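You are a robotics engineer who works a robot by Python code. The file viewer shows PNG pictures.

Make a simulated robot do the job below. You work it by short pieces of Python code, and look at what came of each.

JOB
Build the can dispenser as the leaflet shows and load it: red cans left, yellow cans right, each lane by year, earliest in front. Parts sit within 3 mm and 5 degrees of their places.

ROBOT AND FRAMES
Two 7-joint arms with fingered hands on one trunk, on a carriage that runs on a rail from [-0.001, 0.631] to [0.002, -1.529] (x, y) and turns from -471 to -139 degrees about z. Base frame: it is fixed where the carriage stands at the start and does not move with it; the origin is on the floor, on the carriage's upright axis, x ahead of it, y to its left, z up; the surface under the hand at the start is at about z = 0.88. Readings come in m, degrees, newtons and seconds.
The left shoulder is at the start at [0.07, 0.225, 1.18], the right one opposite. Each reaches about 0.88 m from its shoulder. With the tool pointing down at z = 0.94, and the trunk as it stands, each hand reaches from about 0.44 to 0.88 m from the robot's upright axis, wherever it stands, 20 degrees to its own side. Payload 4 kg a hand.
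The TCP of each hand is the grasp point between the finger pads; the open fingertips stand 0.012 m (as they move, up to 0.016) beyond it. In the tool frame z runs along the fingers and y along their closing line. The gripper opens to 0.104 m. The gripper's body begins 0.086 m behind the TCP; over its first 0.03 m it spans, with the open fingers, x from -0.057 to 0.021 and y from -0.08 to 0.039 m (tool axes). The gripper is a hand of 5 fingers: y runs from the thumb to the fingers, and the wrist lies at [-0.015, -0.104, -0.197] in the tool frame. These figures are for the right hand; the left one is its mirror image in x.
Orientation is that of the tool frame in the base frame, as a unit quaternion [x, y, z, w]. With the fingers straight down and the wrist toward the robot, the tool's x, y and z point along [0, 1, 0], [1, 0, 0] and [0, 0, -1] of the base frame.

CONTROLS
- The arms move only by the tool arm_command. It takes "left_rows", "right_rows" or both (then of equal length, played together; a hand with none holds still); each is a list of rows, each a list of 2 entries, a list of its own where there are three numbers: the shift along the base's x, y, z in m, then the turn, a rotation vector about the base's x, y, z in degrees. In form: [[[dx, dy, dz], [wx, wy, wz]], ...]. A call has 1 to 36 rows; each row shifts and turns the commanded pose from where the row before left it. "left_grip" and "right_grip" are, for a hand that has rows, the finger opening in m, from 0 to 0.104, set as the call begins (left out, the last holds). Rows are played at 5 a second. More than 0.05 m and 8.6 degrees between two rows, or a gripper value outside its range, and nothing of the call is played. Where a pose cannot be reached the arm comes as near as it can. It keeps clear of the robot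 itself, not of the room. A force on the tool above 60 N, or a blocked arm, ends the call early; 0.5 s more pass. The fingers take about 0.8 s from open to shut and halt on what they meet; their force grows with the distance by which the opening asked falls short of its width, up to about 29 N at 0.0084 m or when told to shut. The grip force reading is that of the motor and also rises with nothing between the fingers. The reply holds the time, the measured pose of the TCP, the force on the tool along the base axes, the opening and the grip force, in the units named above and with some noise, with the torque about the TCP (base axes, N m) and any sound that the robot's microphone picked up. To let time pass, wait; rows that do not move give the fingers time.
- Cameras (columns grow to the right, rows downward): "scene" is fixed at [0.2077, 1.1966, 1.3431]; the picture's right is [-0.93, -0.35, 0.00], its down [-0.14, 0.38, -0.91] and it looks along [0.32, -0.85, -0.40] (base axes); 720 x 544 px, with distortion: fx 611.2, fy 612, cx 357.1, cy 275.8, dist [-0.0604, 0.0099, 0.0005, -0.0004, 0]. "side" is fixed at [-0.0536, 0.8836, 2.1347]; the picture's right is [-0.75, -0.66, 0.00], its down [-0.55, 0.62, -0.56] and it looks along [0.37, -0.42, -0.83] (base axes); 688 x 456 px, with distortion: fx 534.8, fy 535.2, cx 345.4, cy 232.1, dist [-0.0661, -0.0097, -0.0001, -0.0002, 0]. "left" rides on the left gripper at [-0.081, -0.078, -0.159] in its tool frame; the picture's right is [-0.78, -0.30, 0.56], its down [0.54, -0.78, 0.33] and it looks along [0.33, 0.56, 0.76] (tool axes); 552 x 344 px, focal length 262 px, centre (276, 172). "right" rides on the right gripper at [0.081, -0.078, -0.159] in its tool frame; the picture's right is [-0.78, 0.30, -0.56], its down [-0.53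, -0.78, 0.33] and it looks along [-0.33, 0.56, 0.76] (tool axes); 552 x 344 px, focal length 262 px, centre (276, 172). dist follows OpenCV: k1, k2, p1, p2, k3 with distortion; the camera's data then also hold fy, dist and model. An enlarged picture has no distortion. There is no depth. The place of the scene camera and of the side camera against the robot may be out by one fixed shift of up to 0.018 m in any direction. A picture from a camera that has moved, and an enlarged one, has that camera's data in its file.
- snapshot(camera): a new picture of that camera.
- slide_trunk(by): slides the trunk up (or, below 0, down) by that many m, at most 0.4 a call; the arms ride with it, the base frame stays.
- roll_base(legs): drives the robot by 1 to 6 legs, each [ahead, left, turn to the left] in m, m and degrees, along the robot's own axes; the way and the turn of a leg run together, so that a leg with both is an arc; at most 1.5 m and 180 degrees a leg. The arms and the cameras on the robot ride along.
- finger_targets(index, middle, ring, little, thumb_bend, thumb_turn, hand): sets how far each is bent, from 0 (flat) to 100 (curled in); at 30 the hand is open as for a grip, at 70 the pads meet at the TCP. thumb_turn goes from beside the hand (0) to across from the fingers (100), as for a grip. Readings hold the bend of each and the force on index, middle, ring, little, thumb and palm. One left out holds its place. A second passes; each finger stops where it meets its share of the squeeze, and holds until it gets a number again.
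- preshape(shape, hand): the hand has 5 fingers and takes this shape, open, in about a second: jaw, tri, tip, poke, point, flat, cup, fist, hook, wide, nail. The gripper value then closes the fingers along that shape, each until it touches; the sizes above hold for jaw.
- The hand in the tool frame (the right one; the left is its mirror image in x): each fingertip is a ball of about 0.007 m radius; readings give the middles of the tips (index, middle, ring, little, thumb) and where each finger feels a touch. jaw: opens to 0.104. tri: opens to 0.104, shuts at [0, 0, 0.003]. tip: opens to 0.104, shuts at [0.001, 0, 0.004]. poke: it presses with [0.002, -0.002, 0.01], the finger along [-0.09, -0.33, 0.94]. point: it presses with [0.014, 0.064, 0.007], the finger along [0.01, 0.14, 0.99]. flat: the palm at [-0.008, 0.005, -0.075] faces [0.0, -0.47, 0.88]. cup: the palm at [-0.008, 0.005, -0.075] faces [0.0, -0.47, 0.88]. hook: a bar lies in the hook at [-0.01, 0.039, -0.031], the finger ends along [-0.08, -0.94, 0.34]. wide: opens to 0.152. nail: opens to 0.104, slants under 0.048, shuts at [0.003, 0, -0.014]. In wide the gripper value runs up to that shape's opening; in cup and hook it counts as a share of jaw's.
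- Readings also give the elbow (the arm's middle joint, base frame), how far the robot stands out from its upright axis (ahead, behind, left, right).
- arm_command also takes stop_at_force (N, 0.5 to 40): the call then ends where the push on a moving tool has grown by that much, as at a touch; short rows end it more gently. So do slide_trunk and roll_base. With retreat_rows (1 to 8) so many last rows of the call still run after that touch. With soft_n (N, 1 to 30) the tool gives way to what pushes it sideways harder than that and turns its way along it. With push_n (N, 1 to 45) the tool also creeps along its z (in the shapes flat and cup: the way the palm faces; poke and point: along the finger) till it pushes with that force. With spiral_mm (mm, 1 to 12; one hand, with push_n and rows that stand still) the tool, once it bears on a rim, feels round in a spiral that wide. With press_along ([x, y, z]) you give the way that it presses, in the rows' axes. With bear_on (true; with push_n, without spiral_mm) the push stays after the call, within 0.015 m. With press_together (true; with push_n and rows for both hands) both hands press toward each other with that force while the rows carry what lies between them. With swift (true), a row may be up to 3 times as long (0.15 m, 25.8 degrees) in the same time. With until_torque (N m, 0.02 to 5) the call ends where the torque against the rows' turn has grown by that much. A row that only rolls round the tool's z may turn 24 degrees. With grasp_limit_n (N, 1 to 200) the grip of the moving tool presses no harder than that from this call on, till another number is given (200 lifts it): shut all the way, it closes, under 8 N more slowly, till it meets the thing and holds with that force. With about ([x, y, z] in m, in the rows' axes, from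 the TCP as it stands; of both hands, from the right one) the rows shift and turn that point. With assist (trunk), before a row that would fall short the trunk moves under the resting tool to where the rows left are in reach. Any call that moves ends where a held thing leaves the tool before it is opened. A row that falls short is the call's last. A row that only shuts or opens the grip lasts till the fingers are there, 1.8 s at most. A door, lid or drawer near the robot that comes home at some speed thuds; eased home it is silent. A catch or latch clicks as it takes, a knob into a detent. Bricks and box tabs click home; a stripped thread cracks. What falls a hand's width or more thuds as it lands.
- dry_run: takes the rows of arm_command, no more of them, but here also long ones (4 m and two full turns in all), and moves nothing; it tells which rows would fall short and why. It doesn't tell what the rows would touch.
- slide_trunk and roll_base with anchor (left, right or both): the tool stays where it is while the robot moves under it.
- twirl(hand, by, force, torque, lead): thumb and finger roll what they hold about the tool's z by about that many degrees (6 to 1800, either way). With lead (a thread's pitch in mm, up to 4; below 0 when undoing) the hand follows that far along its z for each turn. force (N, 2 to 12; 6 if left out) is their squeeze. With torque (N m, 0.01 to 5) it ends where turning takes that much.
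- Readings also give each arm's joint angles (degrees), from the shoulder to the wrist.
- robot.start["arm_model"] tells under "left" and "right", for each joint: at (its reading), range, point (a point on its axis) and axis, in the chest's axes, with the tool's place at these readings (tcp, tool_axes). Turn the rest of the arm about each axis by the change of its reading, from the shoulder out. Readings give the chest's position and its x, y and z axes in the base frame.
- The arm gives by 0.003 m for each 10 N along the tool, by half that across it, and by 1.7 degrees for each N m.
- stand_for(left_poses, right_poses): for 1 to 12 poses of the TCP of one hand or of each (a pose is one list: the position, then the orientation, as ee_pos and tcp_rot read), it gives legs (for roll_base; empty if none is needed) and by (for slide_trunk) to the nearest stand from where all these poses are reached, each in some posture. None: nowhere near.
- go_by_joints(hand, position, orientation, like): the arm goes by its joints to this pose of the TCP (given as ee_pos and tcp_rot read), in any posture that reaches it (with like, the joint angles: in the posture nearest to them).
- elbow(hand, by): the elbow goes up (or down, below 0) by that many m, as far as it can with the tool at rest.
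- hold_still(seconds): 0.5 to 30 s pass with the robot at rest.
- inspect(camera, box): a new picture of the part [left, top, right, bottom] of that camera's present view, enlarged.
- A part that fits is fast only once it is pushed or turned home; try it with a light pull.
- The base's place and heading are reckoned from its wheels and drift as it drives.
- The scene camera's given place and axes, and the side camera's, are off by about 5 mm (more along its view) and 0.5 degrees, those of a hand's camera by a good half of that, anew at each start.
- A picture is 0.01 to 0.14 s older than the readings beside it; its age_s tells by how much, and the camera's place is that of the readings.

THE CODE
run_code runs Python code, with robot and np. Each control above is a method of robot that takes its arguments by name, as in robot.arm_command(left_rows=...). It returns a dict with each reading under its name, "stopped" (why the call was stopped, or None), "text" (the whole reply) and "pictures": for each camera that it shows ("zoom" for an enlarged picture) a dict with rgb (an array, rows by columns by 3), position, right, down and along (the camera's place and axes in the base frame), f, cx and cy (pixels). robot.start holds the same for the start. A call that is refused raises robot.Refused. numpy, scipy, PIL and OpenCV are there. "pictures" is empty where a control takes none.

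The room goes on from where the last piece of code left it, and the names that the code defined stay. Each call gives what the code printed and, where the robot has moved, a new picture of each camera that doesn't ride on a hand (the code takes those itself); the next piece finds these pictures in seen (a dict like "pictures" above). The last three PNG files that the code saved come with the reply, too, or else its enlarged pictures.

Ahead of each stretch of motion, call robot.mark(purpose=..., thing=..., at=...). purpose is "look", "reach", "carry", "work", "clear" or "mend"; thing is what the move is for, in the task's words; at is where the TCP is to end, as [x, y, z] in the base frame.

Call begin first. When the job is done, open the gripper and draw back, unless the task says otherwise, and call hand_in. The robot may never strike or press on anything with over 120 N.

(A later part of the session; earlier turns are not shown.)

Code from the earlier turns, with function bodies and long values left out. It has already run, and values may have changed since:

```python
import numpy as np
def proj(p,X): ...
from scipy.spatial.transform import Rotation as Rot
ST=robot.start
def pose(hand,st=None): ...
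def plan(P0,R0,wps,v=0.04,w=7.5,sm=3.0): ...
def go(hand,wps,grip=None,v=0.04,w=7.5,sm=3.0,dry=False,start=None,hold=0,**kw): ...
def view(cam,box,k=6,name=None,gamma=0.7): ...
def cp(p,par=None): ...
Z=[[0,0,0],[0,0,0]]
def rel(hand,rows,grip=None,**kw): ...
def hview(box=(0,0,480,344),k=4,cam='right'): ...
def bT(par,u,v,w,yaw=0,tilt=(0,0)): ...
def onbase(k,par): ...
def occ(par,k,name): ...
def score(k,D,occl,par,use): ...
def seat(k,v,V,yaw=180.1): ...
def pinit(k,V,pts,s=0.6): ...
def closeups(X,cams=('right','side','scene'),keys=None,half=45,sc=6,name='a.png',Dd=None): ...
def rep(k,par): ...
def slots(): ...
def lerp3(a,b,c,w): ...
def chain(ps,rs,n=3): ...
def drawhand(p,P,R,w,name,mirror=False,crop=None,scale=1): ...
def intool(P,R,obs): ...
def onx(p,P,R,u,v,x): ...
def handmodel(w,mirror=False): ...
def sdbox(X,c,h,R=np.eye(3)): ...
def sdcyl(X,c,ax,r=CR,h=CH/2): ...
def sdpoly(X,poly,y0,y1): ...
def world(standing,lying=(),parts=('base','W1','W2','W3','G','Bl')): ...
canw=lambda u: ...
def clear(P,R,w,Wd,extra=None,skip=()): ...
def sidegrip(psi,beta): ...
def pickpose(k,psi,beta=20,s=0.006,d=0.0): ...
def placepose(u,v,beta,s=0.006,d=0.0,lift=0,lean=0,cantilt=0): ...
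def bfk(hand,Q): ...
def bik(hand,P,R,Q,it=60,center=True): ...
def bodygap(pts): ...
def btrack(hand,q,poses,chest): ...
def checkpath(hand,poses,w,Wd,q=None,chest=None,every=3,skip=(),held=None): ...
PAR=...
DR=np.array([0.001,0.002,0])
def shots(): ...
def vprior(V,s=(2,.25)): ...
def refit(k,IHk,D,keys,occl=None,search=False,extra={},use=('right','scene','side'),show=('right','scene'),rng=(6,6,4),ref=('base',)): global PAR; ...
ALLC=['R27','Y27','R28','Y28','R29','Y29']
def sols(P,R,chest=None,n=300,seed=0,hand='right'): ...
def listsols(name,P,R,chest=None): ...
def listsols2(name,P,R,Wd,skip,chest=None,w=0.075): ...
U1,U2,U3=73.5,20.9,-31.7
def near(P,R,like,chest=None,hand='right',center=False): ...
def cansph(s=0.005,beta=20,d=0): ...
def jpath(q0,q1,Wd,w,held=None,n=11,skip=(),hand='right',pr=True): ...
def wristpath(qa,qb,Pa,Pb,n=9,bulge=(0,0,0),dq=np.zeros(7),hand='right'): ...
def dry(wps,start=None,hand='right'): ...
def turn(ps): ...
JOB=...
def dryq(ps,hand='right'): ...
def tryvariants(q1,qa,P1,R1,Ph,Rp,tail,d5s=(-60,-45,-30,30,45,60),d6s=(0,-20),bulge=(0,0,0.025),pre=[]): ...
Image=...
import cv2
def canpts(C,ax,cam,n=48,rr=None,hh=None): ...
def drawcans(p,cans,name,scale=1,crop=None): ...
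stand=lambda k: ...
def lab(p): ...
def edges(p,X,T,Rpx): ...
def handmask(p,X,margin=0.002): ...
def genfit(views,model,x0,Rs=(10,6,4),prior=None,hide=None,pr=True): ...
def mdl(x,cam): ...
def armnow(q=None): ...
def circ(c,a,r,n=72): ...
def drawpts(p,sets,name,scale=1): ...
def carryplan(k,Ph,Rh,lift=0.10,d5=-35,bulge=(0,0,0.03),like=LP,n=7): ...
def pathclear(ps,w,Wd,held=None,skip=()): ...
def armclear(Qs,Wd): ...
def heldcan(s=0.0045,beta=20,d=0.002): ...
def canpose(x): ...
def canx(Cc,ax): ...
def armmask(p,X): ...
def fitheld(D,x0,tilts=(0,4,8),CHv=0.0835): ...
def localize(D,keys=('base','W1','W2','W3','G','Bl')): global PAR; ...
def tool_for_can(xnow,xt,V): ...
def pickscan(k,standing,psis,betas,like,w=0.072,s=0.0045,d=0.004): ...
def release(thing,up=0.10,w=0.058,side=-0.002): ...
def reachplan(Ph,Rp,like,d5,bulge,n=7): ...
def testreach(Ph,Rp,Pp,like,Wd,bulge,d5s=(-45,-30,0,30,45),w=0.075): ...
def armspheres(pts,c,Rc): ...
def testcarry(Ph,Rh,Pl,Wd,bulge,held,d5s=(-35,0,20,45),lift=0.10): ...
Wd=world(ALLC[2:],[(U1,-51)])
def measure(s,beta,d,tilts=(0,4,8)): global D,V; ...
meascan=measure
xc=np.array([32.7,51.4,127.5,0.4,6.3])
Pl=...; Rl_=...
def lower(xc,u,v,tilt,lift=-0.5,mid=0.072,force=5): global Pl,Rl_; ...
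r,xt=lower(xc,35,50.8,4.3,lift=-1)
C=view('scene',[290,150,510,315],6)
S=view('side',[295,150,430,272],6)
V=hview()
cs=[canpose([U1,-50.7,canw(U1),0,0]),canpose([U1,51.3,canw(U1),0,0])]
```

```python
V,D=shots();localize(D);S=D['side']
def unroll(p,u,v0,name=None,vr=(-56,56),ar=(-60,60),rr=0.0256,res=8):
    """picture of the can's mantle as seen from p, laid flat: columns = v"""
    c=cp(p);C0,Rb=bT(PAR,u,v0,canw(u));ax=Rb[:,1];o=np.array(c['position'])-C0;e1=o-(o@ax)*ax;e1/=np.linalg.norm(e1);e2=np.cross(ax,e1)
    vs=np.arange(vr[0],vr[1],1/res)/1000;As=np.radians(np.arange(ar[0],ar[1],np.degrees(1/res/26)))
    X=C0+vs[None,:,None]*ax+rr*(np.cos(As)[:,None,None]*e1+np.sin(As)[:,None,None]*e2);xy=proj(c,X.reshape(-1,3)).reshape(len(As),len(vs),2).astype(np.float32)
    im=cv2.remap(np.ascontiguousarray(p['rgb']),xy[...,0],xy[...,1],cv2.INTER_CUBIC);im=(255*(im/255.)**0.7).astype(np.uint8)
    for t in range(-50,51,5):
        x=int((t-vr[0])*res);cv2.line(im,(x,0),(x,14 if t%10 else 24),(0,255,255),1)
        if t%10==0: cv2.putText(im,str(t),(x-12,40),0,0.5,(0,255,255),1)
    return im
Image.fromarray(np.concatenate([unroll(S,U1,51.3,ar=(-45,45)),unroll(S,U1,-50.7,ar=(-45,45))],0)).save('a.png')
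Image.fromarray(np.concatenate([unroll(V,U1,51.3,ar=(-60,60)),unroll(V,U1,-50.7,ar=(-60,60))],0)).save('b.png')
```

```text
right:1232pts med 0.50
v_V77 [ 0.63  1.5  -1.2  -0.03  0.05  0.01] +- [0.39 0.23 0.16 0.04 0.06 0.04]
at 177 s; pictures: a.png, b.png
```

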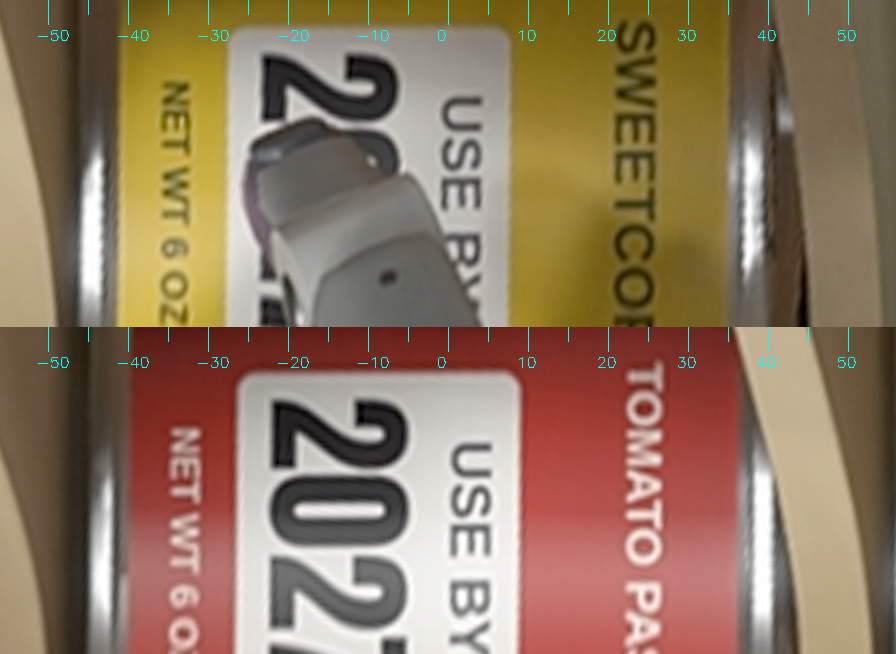

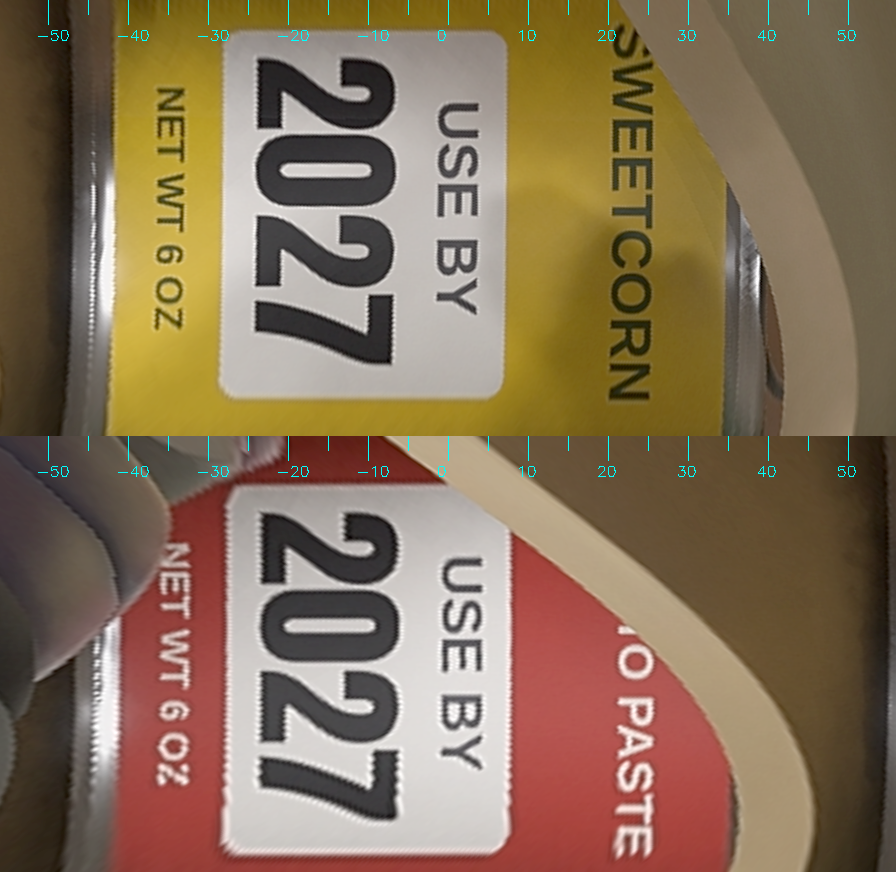

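```python
CH=0.0855;TZ=0.8790
pickscan('R28',ALLC[2:],(56,60,64,68),(18,20),JOB['R28'][5],d=0.002)
Wd=world(ALLC[2:],[(U1,-51),(U1,51)])
for psi in(60,65):
    Pp,Rp=pickpose('R28',psi,18,0.0045,0.002);Pp=Pp-DR;Ph=Pp+[0,0,0.10];print(psi)
    testreach(Ph,Rp,Pp,JOB['R28'][5],Wd,(0.02,0,0.05),d5s=(-60,-45,-30,0,30))
```

```text
R28 56 18 [  45.   -2. -126.   85.  -36.  -86. -164.] 8 [(4.6, 'table', 'little'), (24.9, 'Y29', 'ring'), (160.2, 'leaflet', 'middle')] [(-115, (103, 'table')), (-119, (102, 'table')), (-129, (102, 'table'))]
R28 60 18 [  46.    0. -127.   86.  -37.  -82. -164.] 8 [(4.6, 'table', 'little'), (20.1, 'Y29', 'palm'), (158.4, 'leaflet', 'middle')] [(-115, (98, 'table')), (-120, (98, 'table')), (-129, (98, 'table'))]
R28 64 18 [  48.    2. -127.   87.  -39.  -78. -163.] 9 [(4.6, 'table', 'little'), (15.5, 'Y29', 'palm'), (156.0, 'leaflet', 'middle')] [(-115, (94, 'table')), (-121, (94, 'table')), (-130, (94, 'table'))]
R28 68 18 [  49.    3. -127.   88.  -41.  -73. -163.] 9 [(4.6, 'table', 'little'), (11.7, 'Y29', 'palm'), (153.9, 'leaflet', 'middle')] [(-114, (89, 'table')), (-121, (89, 'table')), (-132, (90, 'table'))]
R28 56 20 [  47.   -3. -128.   86.  -32.  -87. -164.] 8 [(5.6, 'table', 'little'), (24.9, 'Y29', 'ring'), (160.4, 'leaflet', 'middle')] [(-118, (106, 'table')), (-120, (106, 'table')), (-128, (106, 'table'))]
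R28 60 20 [  48.   -1. -129.   88.  -33.  -83. -164.] 8 [(5.6, 'table', 'little'), (19.9, 'Y29', 'palm'), (158.6, 'leaflet', 'middle')] [(-118, (102, 'table')), (-120, (102, 'table')), (-129, (103, 'table'))]
R28 64 20 [  50.    1. -129.   89.  -35.  -79. -164.] 8 [(5.6, 'table', 'little'), (15.2, 'Y29', 'palm'), (156.2, 'leaflet', 'middle')] [(-118, (98, 'table')), (-121, (98, 'table')), (-130, (99, 'table'))]
R28 68 20 [  51.    2. -129.   89.  -37.  -74. -164.] 8 [(5.6, 'table', 'little'), (11.3, 'Y29', 'palm'), (154.1, 'leaflet', 'middle')] [(-118, (94, 'table')), (-121, (94, 'table')), (-132, (95, 'table'))]
60
-60 182 [(29, 'ok'), (34, 'ok')] [(17, 'Y29', 'palm', 27), (22, 'R29', 'wrist', 24), (30, 'R28', 'little', 33), (30, 'W1', 'thumb', 6)] (58, 'R29')
-45 170 [(27, 'ok'), (32, 'ok')] [(22, 'Y29', 'palm', 25), (30, 'R28', 'little', 31), (34, 'W1', 'thumb', 5), (38, 'R29', 'wrist', 22)] (77, 'R29')
-30 159 [(26, 'ok'), (30, 'ok')] [(28, 'Y29', 'little', 25), (30, 'R28', 'little', 29), (37, 'W1', 'thumb', 5), (43, 'Bl', 'thumb', 7)] (95, 'R29')
0 142 [(24, "(row 21: the arm would meet the robot's body; sh"), (29, "(row 26: the arm would meet the robot's body; sh")] [(30, 'R28', 'little', 28), (34, 'Y29', 'little', 25), (43, 'W1', 'thumb', 6), (49, 'Bl', 'thumb', 7)] (122, 'R29')
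30 134 [(25, "(row 21: the arm would meet the robot's body; sh"), (29, "(row 25: the arm would meet the robot's body; sh")] [(30, 'R28', 'little', 28), (39, 'Y29', 'little', 26), (50, 'W1', 'thumb', 5), (53, 'W2', 'thumb', 0)] (141, 'W2')
65
-60 174 [(28, 'ok'), (33, 'ok')] [(22, 'Y29', 'palm', 26), (28, 'R29', 'wrist', 24), (30, 'R28', 'little', 32), (30, 'W1', 'thumb', 6)] (52, 'R29')
-45 163 [(26, 'ok'), (31, 'ok')] [(25, 'Y29', 'palm', 25), (30, 'R28', 'little', 30), (34, 'W1', 'thumb', 5), (39, 'Bl', 'thumb', 7)] (70, 'R29')
-30 153 [(25, 'ok'), (29, 'ok')] [(30, 'R28', 'little', 28), (30, 'Y29', 'little', 25), (37, 'W1', 'thumb', 5), (43, 'Bl', 'thumb', 7)] (88, 'R29')
0 137 [(24, "(row 22: the arm would meet the robot's body; sh"), (28, "(row 25: the arm would meet the robot's body; sh")] [(30, 'R28', 'little', 27), (35, 'Y29', 'little', 25), (44, 'W1', 'thumb', 5), (49, 'Bl', 'thumb', 7)] (122, 'R29')
30 130 [(24, "(row 21: the arm would meet the robot's body; sh"), (29, 'ok')] [(30, 'R28', 'little', 28), (39, 'Y29', 'little', 26), (50, 'W1', 'thumb', 5), (53, 'W2', 'thumb', 0)] (145, 'W2')
at 177 s; pictures: scene, side
```

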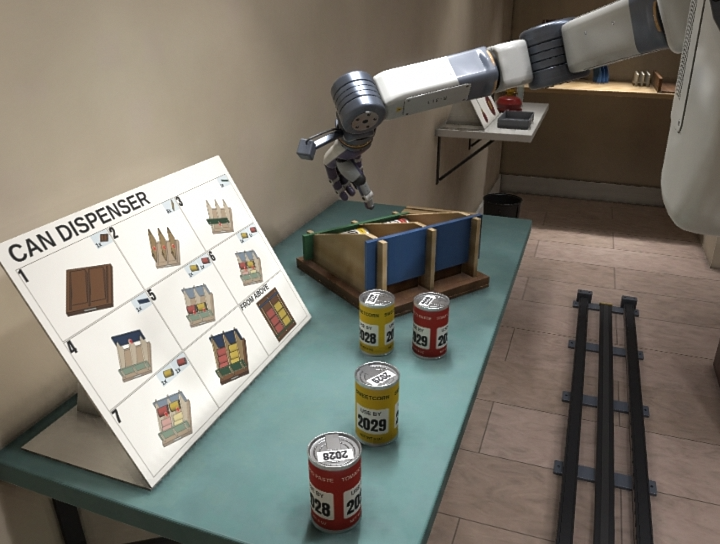

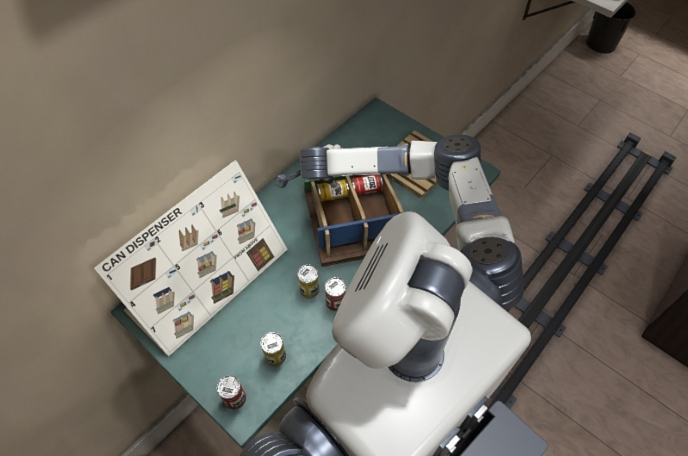

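```python
Pp,Rp=pickpose('R28',63,18,0.0045,0.002);Pp=Pp-DR;Ph=Pp+[0,0,0.095]
wps,Qs=reachplan(Ph,Rp,JOB['R28'][5],-42,(0.02,0,0.055))
ps=plan(*pose('right'),wps,0.04,7.5,3.0);pc=pathclear(ps,0.075,Wd);t=dryq(ps+[(Pp,Rp)]);print(len(ps),pc,t,armclear(Qs,Wd))
if t=='ok' and pc[0][0]>15:
    robot.mark(purpose='reach',thing='red 2028 can',at=[float(x) for x in Pp])
    r=go('right',wps,grip=0.075)
    print((pose('right')[0]-Ph).round(4),np.degrees(Rot.from_matrix(pose('right')[1]@Rp.T).as_rotvec()).round(2))
    print(dryq([(Pp,Rp),(Ph,Rp)]))
    V=hview((0,100,552,344),4);PAR['v_'+V['id']][:3]=DR*1000
    drawcans(V,[stand('R28')],'a.png',0.6)
```

```text
26 [(23, 'Y29', 'palm', 21), (27, 'R28', 'little', 25), (36, 'W1', 'thumb', 5), (42, 'Bl', 'thumb', 6)] ok (74, 'R29')
stop: None t 183.2 P [0.3933 0.7688 1.0203] phi -26.99 z [ 0.4315  0.8473 -0.3097] F [-0.7, 0.0, 0.2] M [0.0, 0.0, -0.03] w 0.0784 gf 0.0 ff [0.0, 0.0, 0.0, 0.1, 0.0, 0.0] q [55.9, 3.7, -123.1, 104.9, -31.3, -85.2, -173.0] chest [0.0006, 0.6267, 1.3826]
[ 0.0006  0.0024 -0.001 ] [-0.04  0.01  0.01]
ok
at 183 s; pictures: scene, side, a.png
```

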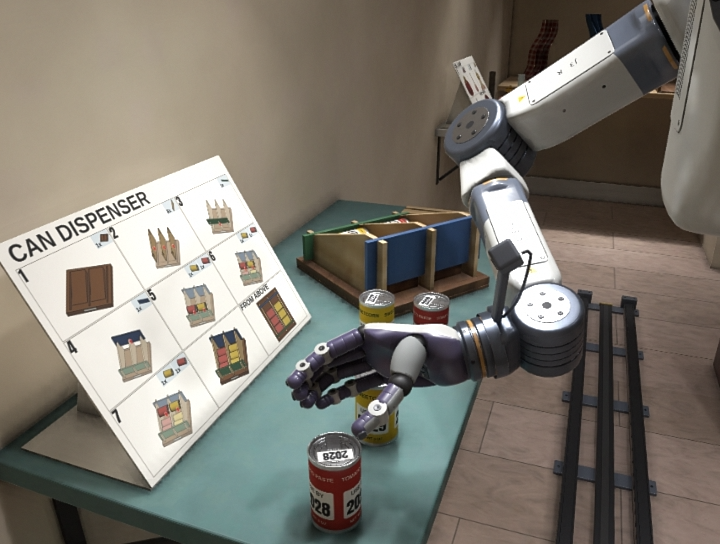

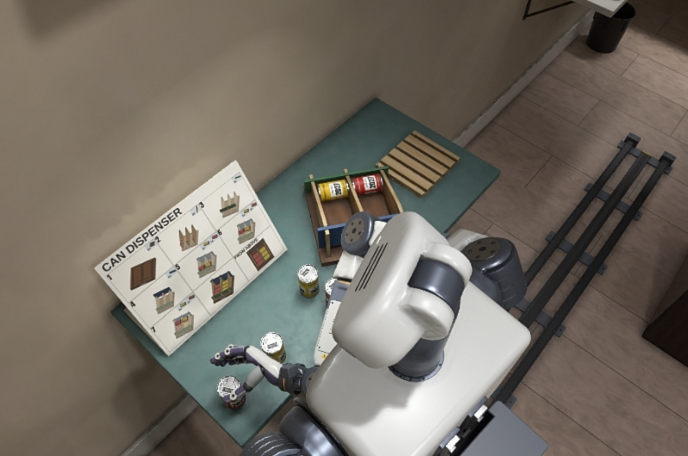

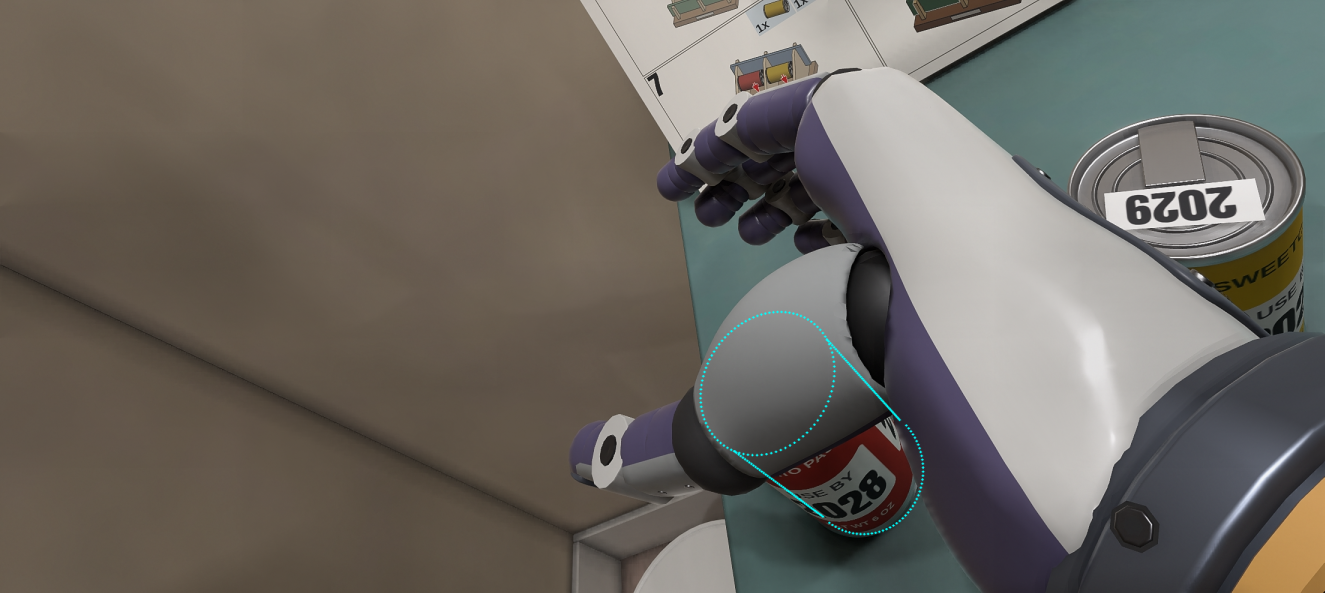

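```python
S2=view('side',[195,320,325,420],6)
def drawhand(p,name,scale=1):
    P,R=pose('right');Sp,N=handmodel(ST['right_gripper_width']);im=np.ascontiguousarray(p['rgb']).copy();c=cp(p);m=np.zeros(im.shape[:2],np.uint8)
    for s_ in Sp:
        X=P+DR+R@s_[:3];x,y=proj(c,X)[0];rad=c['f']*s_[3]/((X-c['position'])@c['along']);cv2.circle(m,(int(x),int(y)),int(rad),255,-1)
    cs,_=cv2.findContours(m,cv2.RETR_LIST,cv2.CHAIN_APPROX_NONE);cv2.drawContours(im,cs,-1,(255,0,0),1);Image.fromarray(cv2.resize(im,None,fx=scale,fy=scale)).save(name)
drawhand(S2,'a.png',1.4);drawhand(view('scene',[270,230,600,460],3),'b.png')
print(clear(Pp+DR,Rp,0.078,Wd)[:3])
```

```text
[(4.8, 'table', 'little'), (10.6, 'R28', 'thumb'), (16.6, 'Y29', 'palm')]
at 183 s; pictures: a.png, b.png
```

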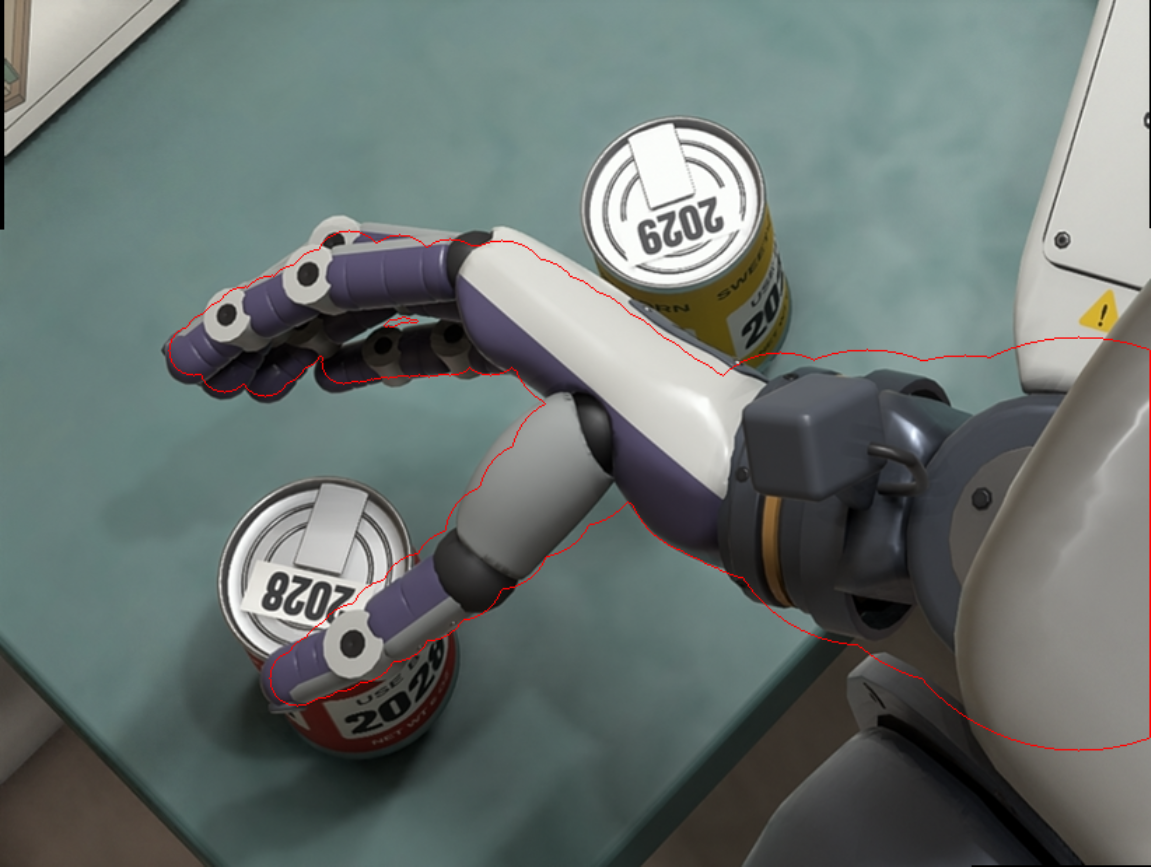

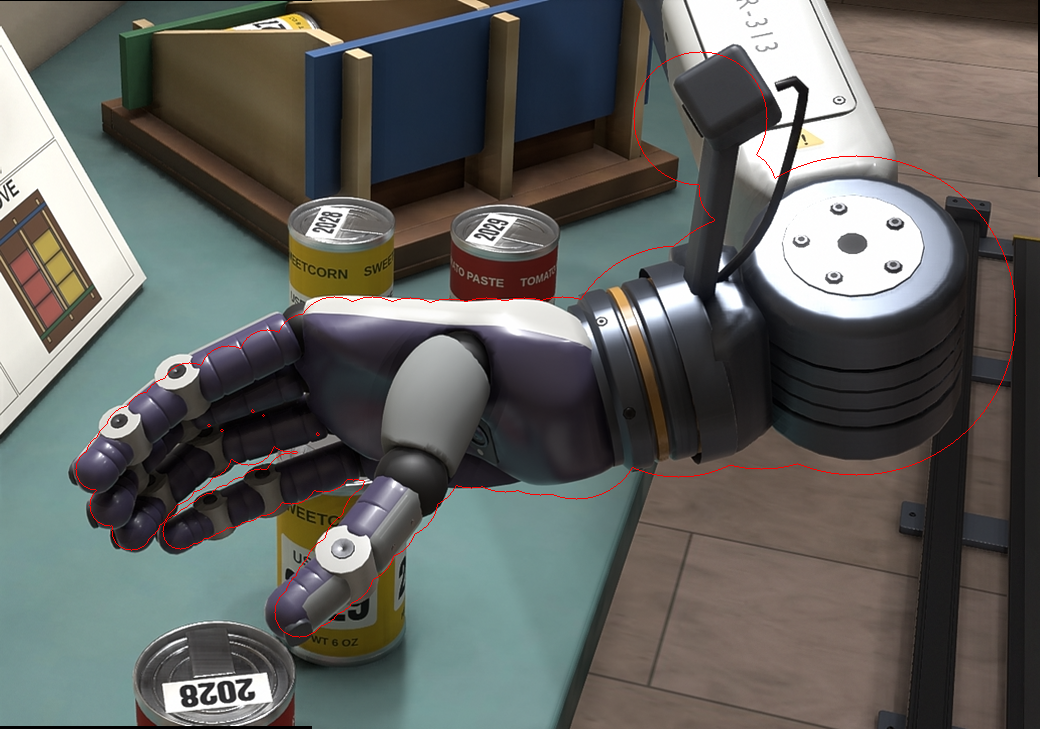

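```python
def pickdown(Pp,Rp,k,g=0.043):
    P1=pose('right')[0];h=P1[2]-Pp[2];wps=([(Pp+[0,0,0.07],Rp,0.02)] if h>0.08 else [])+[(Pp+[0,0,0.018],Rp,0.02),(Pp,Rp,0.009)]
    r=go('right',wps,v=0.02,w=5,sm=2.0,hold=1);dP=pose('right')[0]-Pp;print(dP.round(4))
    if r['stopped'] is None and np.abs(dP).max()<0.003:
        r=rel('right',[Z,Z],grip=g);print(np.array(ST['right_fingertips']).round(4))
    V=hview();PAR['v_'+V['id']][:3]=DR*1000;drawcans(V,[stand(k)],'a.png',0.5);return r
r=pickdown(Pp,Rp,'R28')
C=view('scene',[270,340,480,544],4);drawcans(C,[stand(k) for k in ('R28','Y29')],'b.png')
```

```text
stop: None t 185.0 P [0.394  0.7657 0.9273] phi -26.62 z [ 0.4265  0.8507 -0.3073] F [0.1, 0.4, -0.5] M [-0.03, 0.02, -0.02] w 0.0784 gf 0.1 ff [0.1, 0.0, 0.1, 0.1, 0.0, 0.1] q [48.3, 0.9, -128.6, 87.2, -37.9, -79.0, -162.2] chest [0.0006, 0.6269, 1.3828]
[ 0.0013 -0.0007  0.0011]
stop: None t 186.7 P [0.3943 0.7656 0.9276] phi -26.8 z [ 0.429   0.849  -0.3085] F [-0.6, -0.5, -0.3] M [-0.03, -0.04, 0.0] w 0.0434 gf 3.8 ff [3.6, 4.1, 1.0, 0.0, 8.3, 0.1] q [48.4, 0.9, -128.6, 87.3, -37.8, -79.1, -162.3] chest [0.0005, 0.6269, 1.3828]
[[ 0.0062  0.0283  0.005 ]
 [-0.0107  0.0289  0.004 ]
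 [-0.028   0.0289 -0.0004]
 [-0.0422  0.0246 -0.012 ]
 [ 0.0007 -0.0335  0.0031]]
at 187 s; pictures: scene, side, a.png, b.png
```

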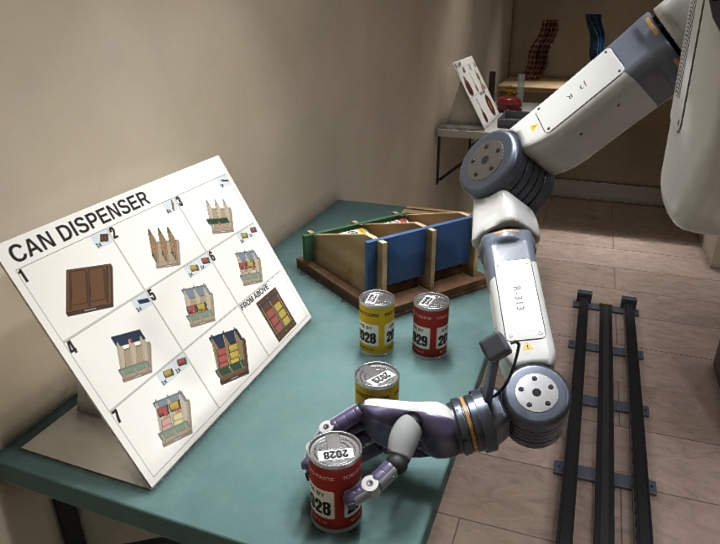

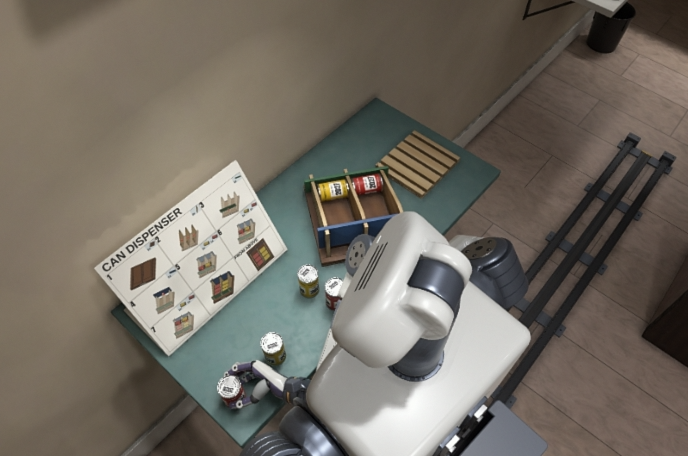

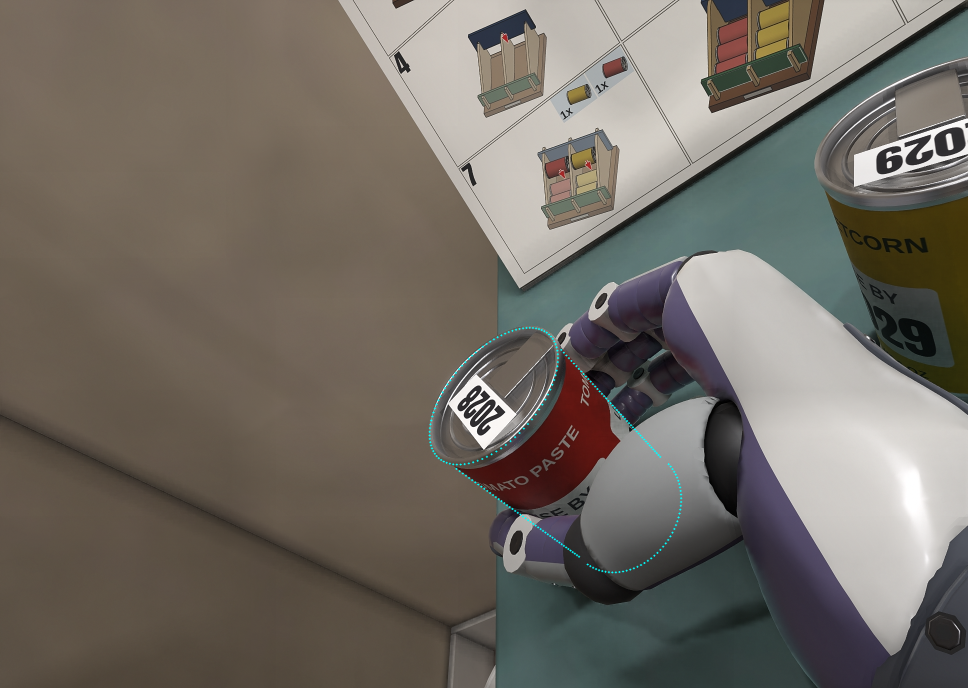

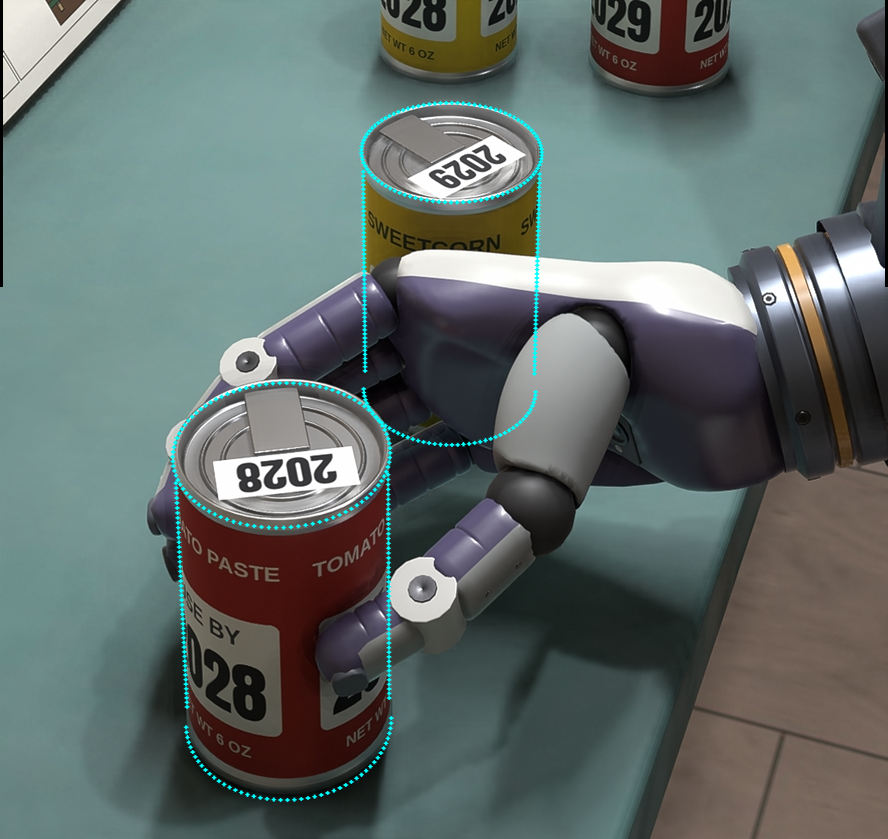

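```python
Pl,Rl_=placepose(-11,-50.2,20.5,0.0055,0.002,lift=1);Pl=Pl-DR;Ph=Pl+[0,0,0.095];Wd=world(ALLC[3:],[(U1,-51),(U1,51)])
testcarry(Ph,Rl_,Pl,Wd,(0.04,0,0.09),cansph(0.0055,24,0.002),d5s=(-45,-30,20,35,50))
```

```text
-45 162 [(30, 'ok'), (35, 'ok')] [(17, 'W3', 'held', 30), (19, 'W2', 'held', 29), (21, 'Y29', 'palm', 0), (36, 'Bl', 'held', 21)] (83, 'R29')
-30 150 [(29, '(row 18: joint 3, 7 at its end (1 is at the shou'), (33, '(row 20: joint 3, 7 at its end (1 is at the shou')] [(17, 'W3', 'held', 28), (19, 'W2', 'held', 27), (22, 'Y29', 'palm', 0), (37, 'Bl', 'held', 19)] (103, 'R29')
20 120 [(28, 'ok'), (32, 'ok')] [(17, 'W3', 'held', 27), (19, 'W2', 'held', 26), (23, 'Y29', 'palm', 0), (36, 'Bl', 'held', 18)] (147, 'Y29')
35 117 [(28, 'ok'), (32, 'ok')] [(17, 'W3', 'held', 27), (19, 'W2', 'held', 26), (23, 'Y29', 'palm', 0), (36, 'Bl', 'held', 17)] (147, 'Y29')
50 120 [(29, 'ok'), (33, 'ok')] [(17, 'W3', 'held', 28), (19, 'W2', 'held', 27), (23, 'Y29', 'palm', 0), (35, 'Bl', 'held', 18)] (147, 'Y29')
at 187 s; pictures: scene, side
```

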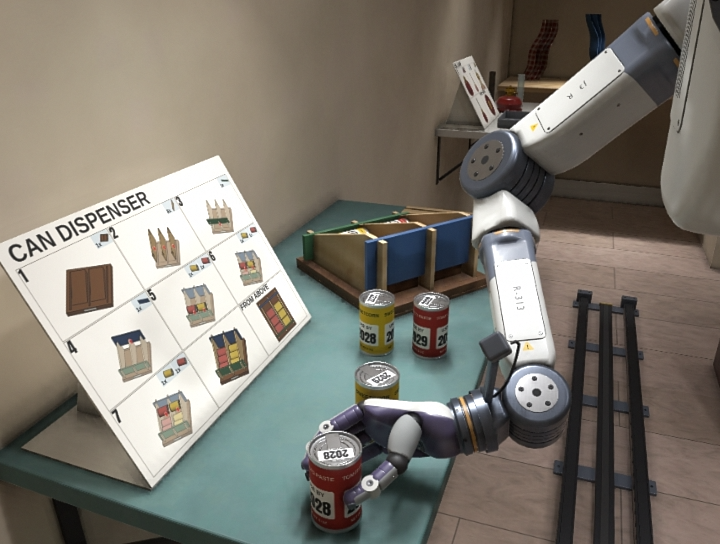

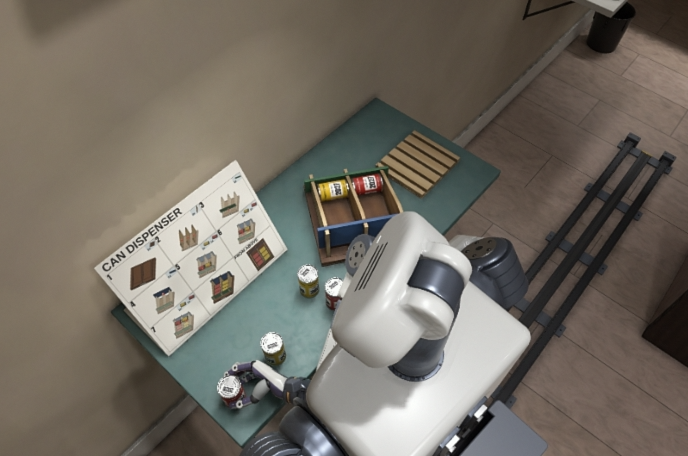

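```python
r=rel('right',[Z],grip=0.0395)
if r['right_finger forces'][4]>9:
    wps,Qs=carryplan(None,Ph,Rl_,d5=38,bulge=(0.04,0,0.09))
    ps=plan(*pose('right'),wps,0.036,6.8,3.0);t=dryq(ps+[(Pl,Rl_)]);pc=pathclear(ps[4:],0.046,Wd,cansph(0.0055,24,0.002),('table',));print(len(ps),t,pc)
    if t=='ok' and pc[0][0]>14:
        robot.mark(purpose='carry',thing='red 2028 can to the left lane',at=[float(x) for x in Pl])
        r=go('right',wps,v=0.036,w=6.8,hold=1)
        xc=meascan(0.0055,18,0.002,(4,7,10))
```

```text
stop: None t 187.6 P [0.3943 0.7657 0.9278] phi -26.8 z [ 0.429   0.849  -0.3085] F [1.3, -0.2, 0.3] M [-0.06, -0.09, 0.04] w 0.0429 gf 13.4 ff [6.6, 5.7, 2.4, 0.1, 14.5, 0.0] q [48.4, 0.8, -128.6, 87.3, -37.9, -79.1, -162.3] chest [0.0006, 0.6269, 1.3828]
30 ok [(17, 'W3', 'held', 25), (19, 'W2', 'held', 24), (24, 'Y29', 'palm', 0), (36, 'Bl', 'held', 16)]
stop: None t 194.0 P [0.4869 0.1488 1.0326] phi -36.28 z [-0.2021 -0.2853 -0.9369] F [0.0, -0.2, -1.8] M [-0.03, 0.01, 0.0] w 0.0428 gf 11.7 ff [4.8, 4.6, 2.0, 0.0, 11.6, 0.0] q [97.3, 59.2, -128.0, 104.0, -137.5, 73.5, -92.3] chest [-0.0001, 0.6256, 1.3801]
right:1715pts med 0.48
v_V80 [ 0.42  2.7  -0.27  0.06  0.21 -0.  ] +- [0.09 0.08 0.08 0.03 0.02 0.02]
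nominal [-10.7 -48.9 133.6  -0.2  -2.5]
4 [-11.8 -49.1 135.    2.4   4.8] 192
7 [-12.  -49.  135.    2.3   5.1] 194
10 [-12.2 -49.1 134.3   2.3   7.1] 205
at 194 s; pictures: scene, side, a.png, b.png, c.png
```

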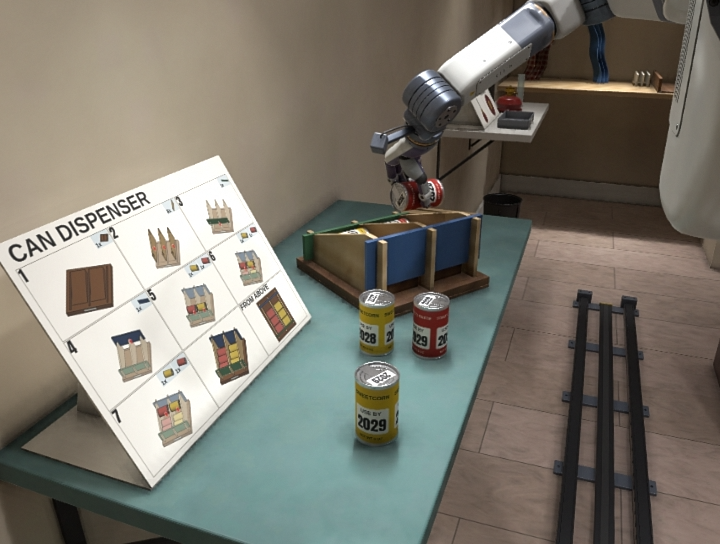

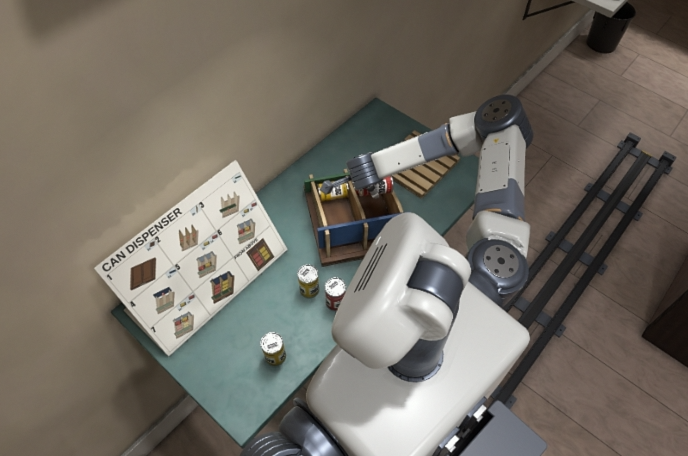

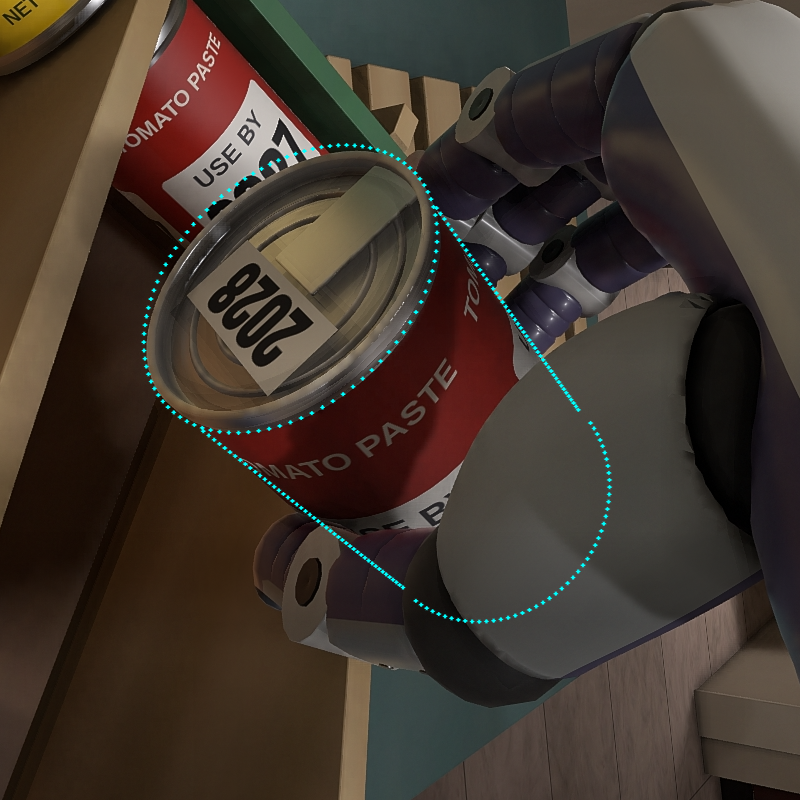

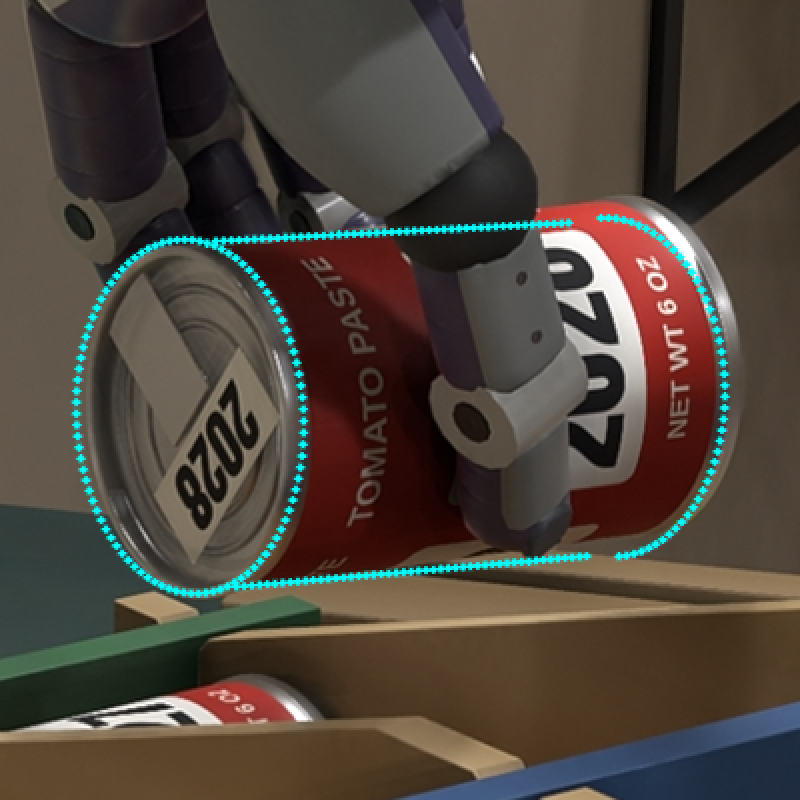

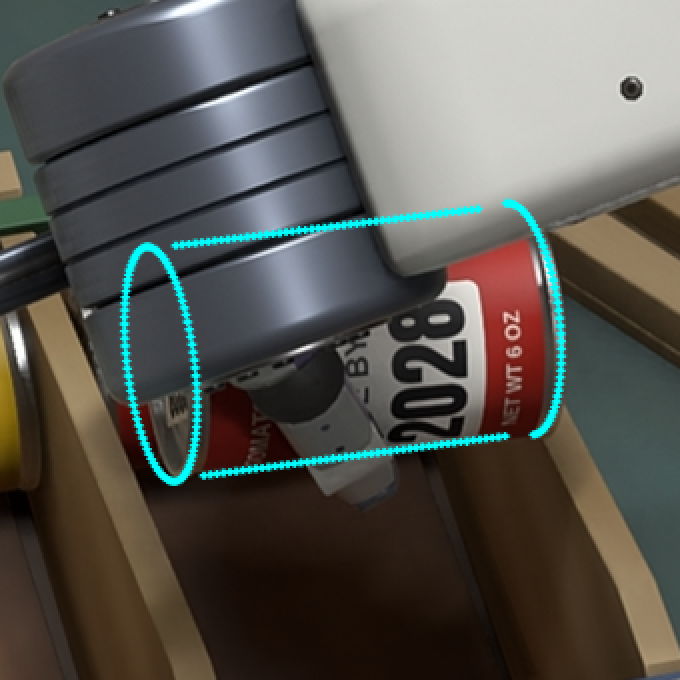

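```python
def canpts2(C,ax,cam,n=72):
    X,T,K=canpts(C,ax,cam,n,0.0263,0.0848);X=list(X);T=list(T);K=list(K)
    ax=ax/np.linalg.norm(ax);o=np.array(cam['position'])-C;h=o@ax;rad=o-h*ax;dist=np.linalg.norm(rad);e1=rad/dist;e2=np.cross(ax,e1);al=np.arccos(0.0257/dist)*0.85
    for t in(-0.0382,0.0382):
        for a in np.linspace(-al,al,n//2): X.append(C+t*ax+0.0257*(np.cos(a)*e1+np.sin(a)*e2));T.append(-np.sin(a)*e1+np.cos(a)*e2);K.append('paint')
    return np.array(X),np.array(T),np.array(K)
def drawcans(p,cans,name,scale=1,crop=None):
    im=np.ascontiguousarray(p['rgb']).copy();c=cp(p)
    for C,ax in cans:
        X,T,K=canpts2(np.array(C),np.array(ax,float),c,72)
        for x,y in proj(c,X): cv2.circle(im,(int(x*16),int(y*16)),16,(0,255,255),-1,cv2.LINE_AA,4)
    if crop: im=im[crop[1]:crop[3],crop[0]:crop[2]]
    Image.fromarray(cv2.resize(im,None,fx=scale,fy=scale,interpolation=cv2.INTER_AREA if scale<1 else cv2.INTER_CUBIC)).save(name)
def fitheld(D,x0,tilts=(0,3,6,9)):
    V=D['right'];best=None
    def mdl(x,cam): return [canpts2(*canpose(x),cam,72)]
    for t in tilts:
      for Rs in((12,8,5,3),(6,4,3)):
        xs=np.array(x0,float);xs[4]+=t
        x=genfit([V,D['scene'],D['side']],mdl,xs,Rs=Rs,hide=armmask,pr=False);sc=0
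        for p in (V,D['scene'],D['side']):
            X,T,K=mdl(x,cp(p))[0];xy,n,ok=edges(p,X,T,3);ok&=(K!='in')&~handmask(p,X)&~armmask(p,X);sc+=(np.linalg.norm(xy-proj(cp(p),X),axis=1)[ok]<1.3).sum()
        print(t,x.round(1),sc)
        if best is None or sc>best[0]: best=(sc,x)
    return best[1]
def showheld(xc):
    for p,n,sc,m in((V,'a.png',1,400),(D['scene'],'b.png',2,200),(D['side'],'c.png',2,170)):
        x,y=proj(cp(p),canpose(xc)[0])[0].astype(int);drawcans(p,[canpose(xc)],n,sc,(max(0,x-m),max(0,y-m),x+m,y+m))
xc=fitheld(D,canx(*heldcan(0.0055,18,0.002)));print(xc);showheld(xc)
```

```text
0 [-11.7 -47.2 134.3  -1.1   1.3] 196
0 [-11.3 -47.7 133.7  -0.4  -1.6] 169
3 [ -9.7 -49.2 133.3  -0.5   1.2] 182
3 [-10.6 -48.3 133.8  -0.8   1.3] 185
6 [-10.7 -48.3 134.5  -0.1   3. ] 190
6 [-12.7 -46.2 135.4  -1.    3.9] 238
9 [-11.6 -48.8 134.4   1.2   5.3] 204
9 [-10.  -49.5 133.6   1.3   5.9] 192
[-12.71   -46.181  135.3939  -0.9574   3.8552]
at 194 s; pictures: a.png, b.png, c.png
```

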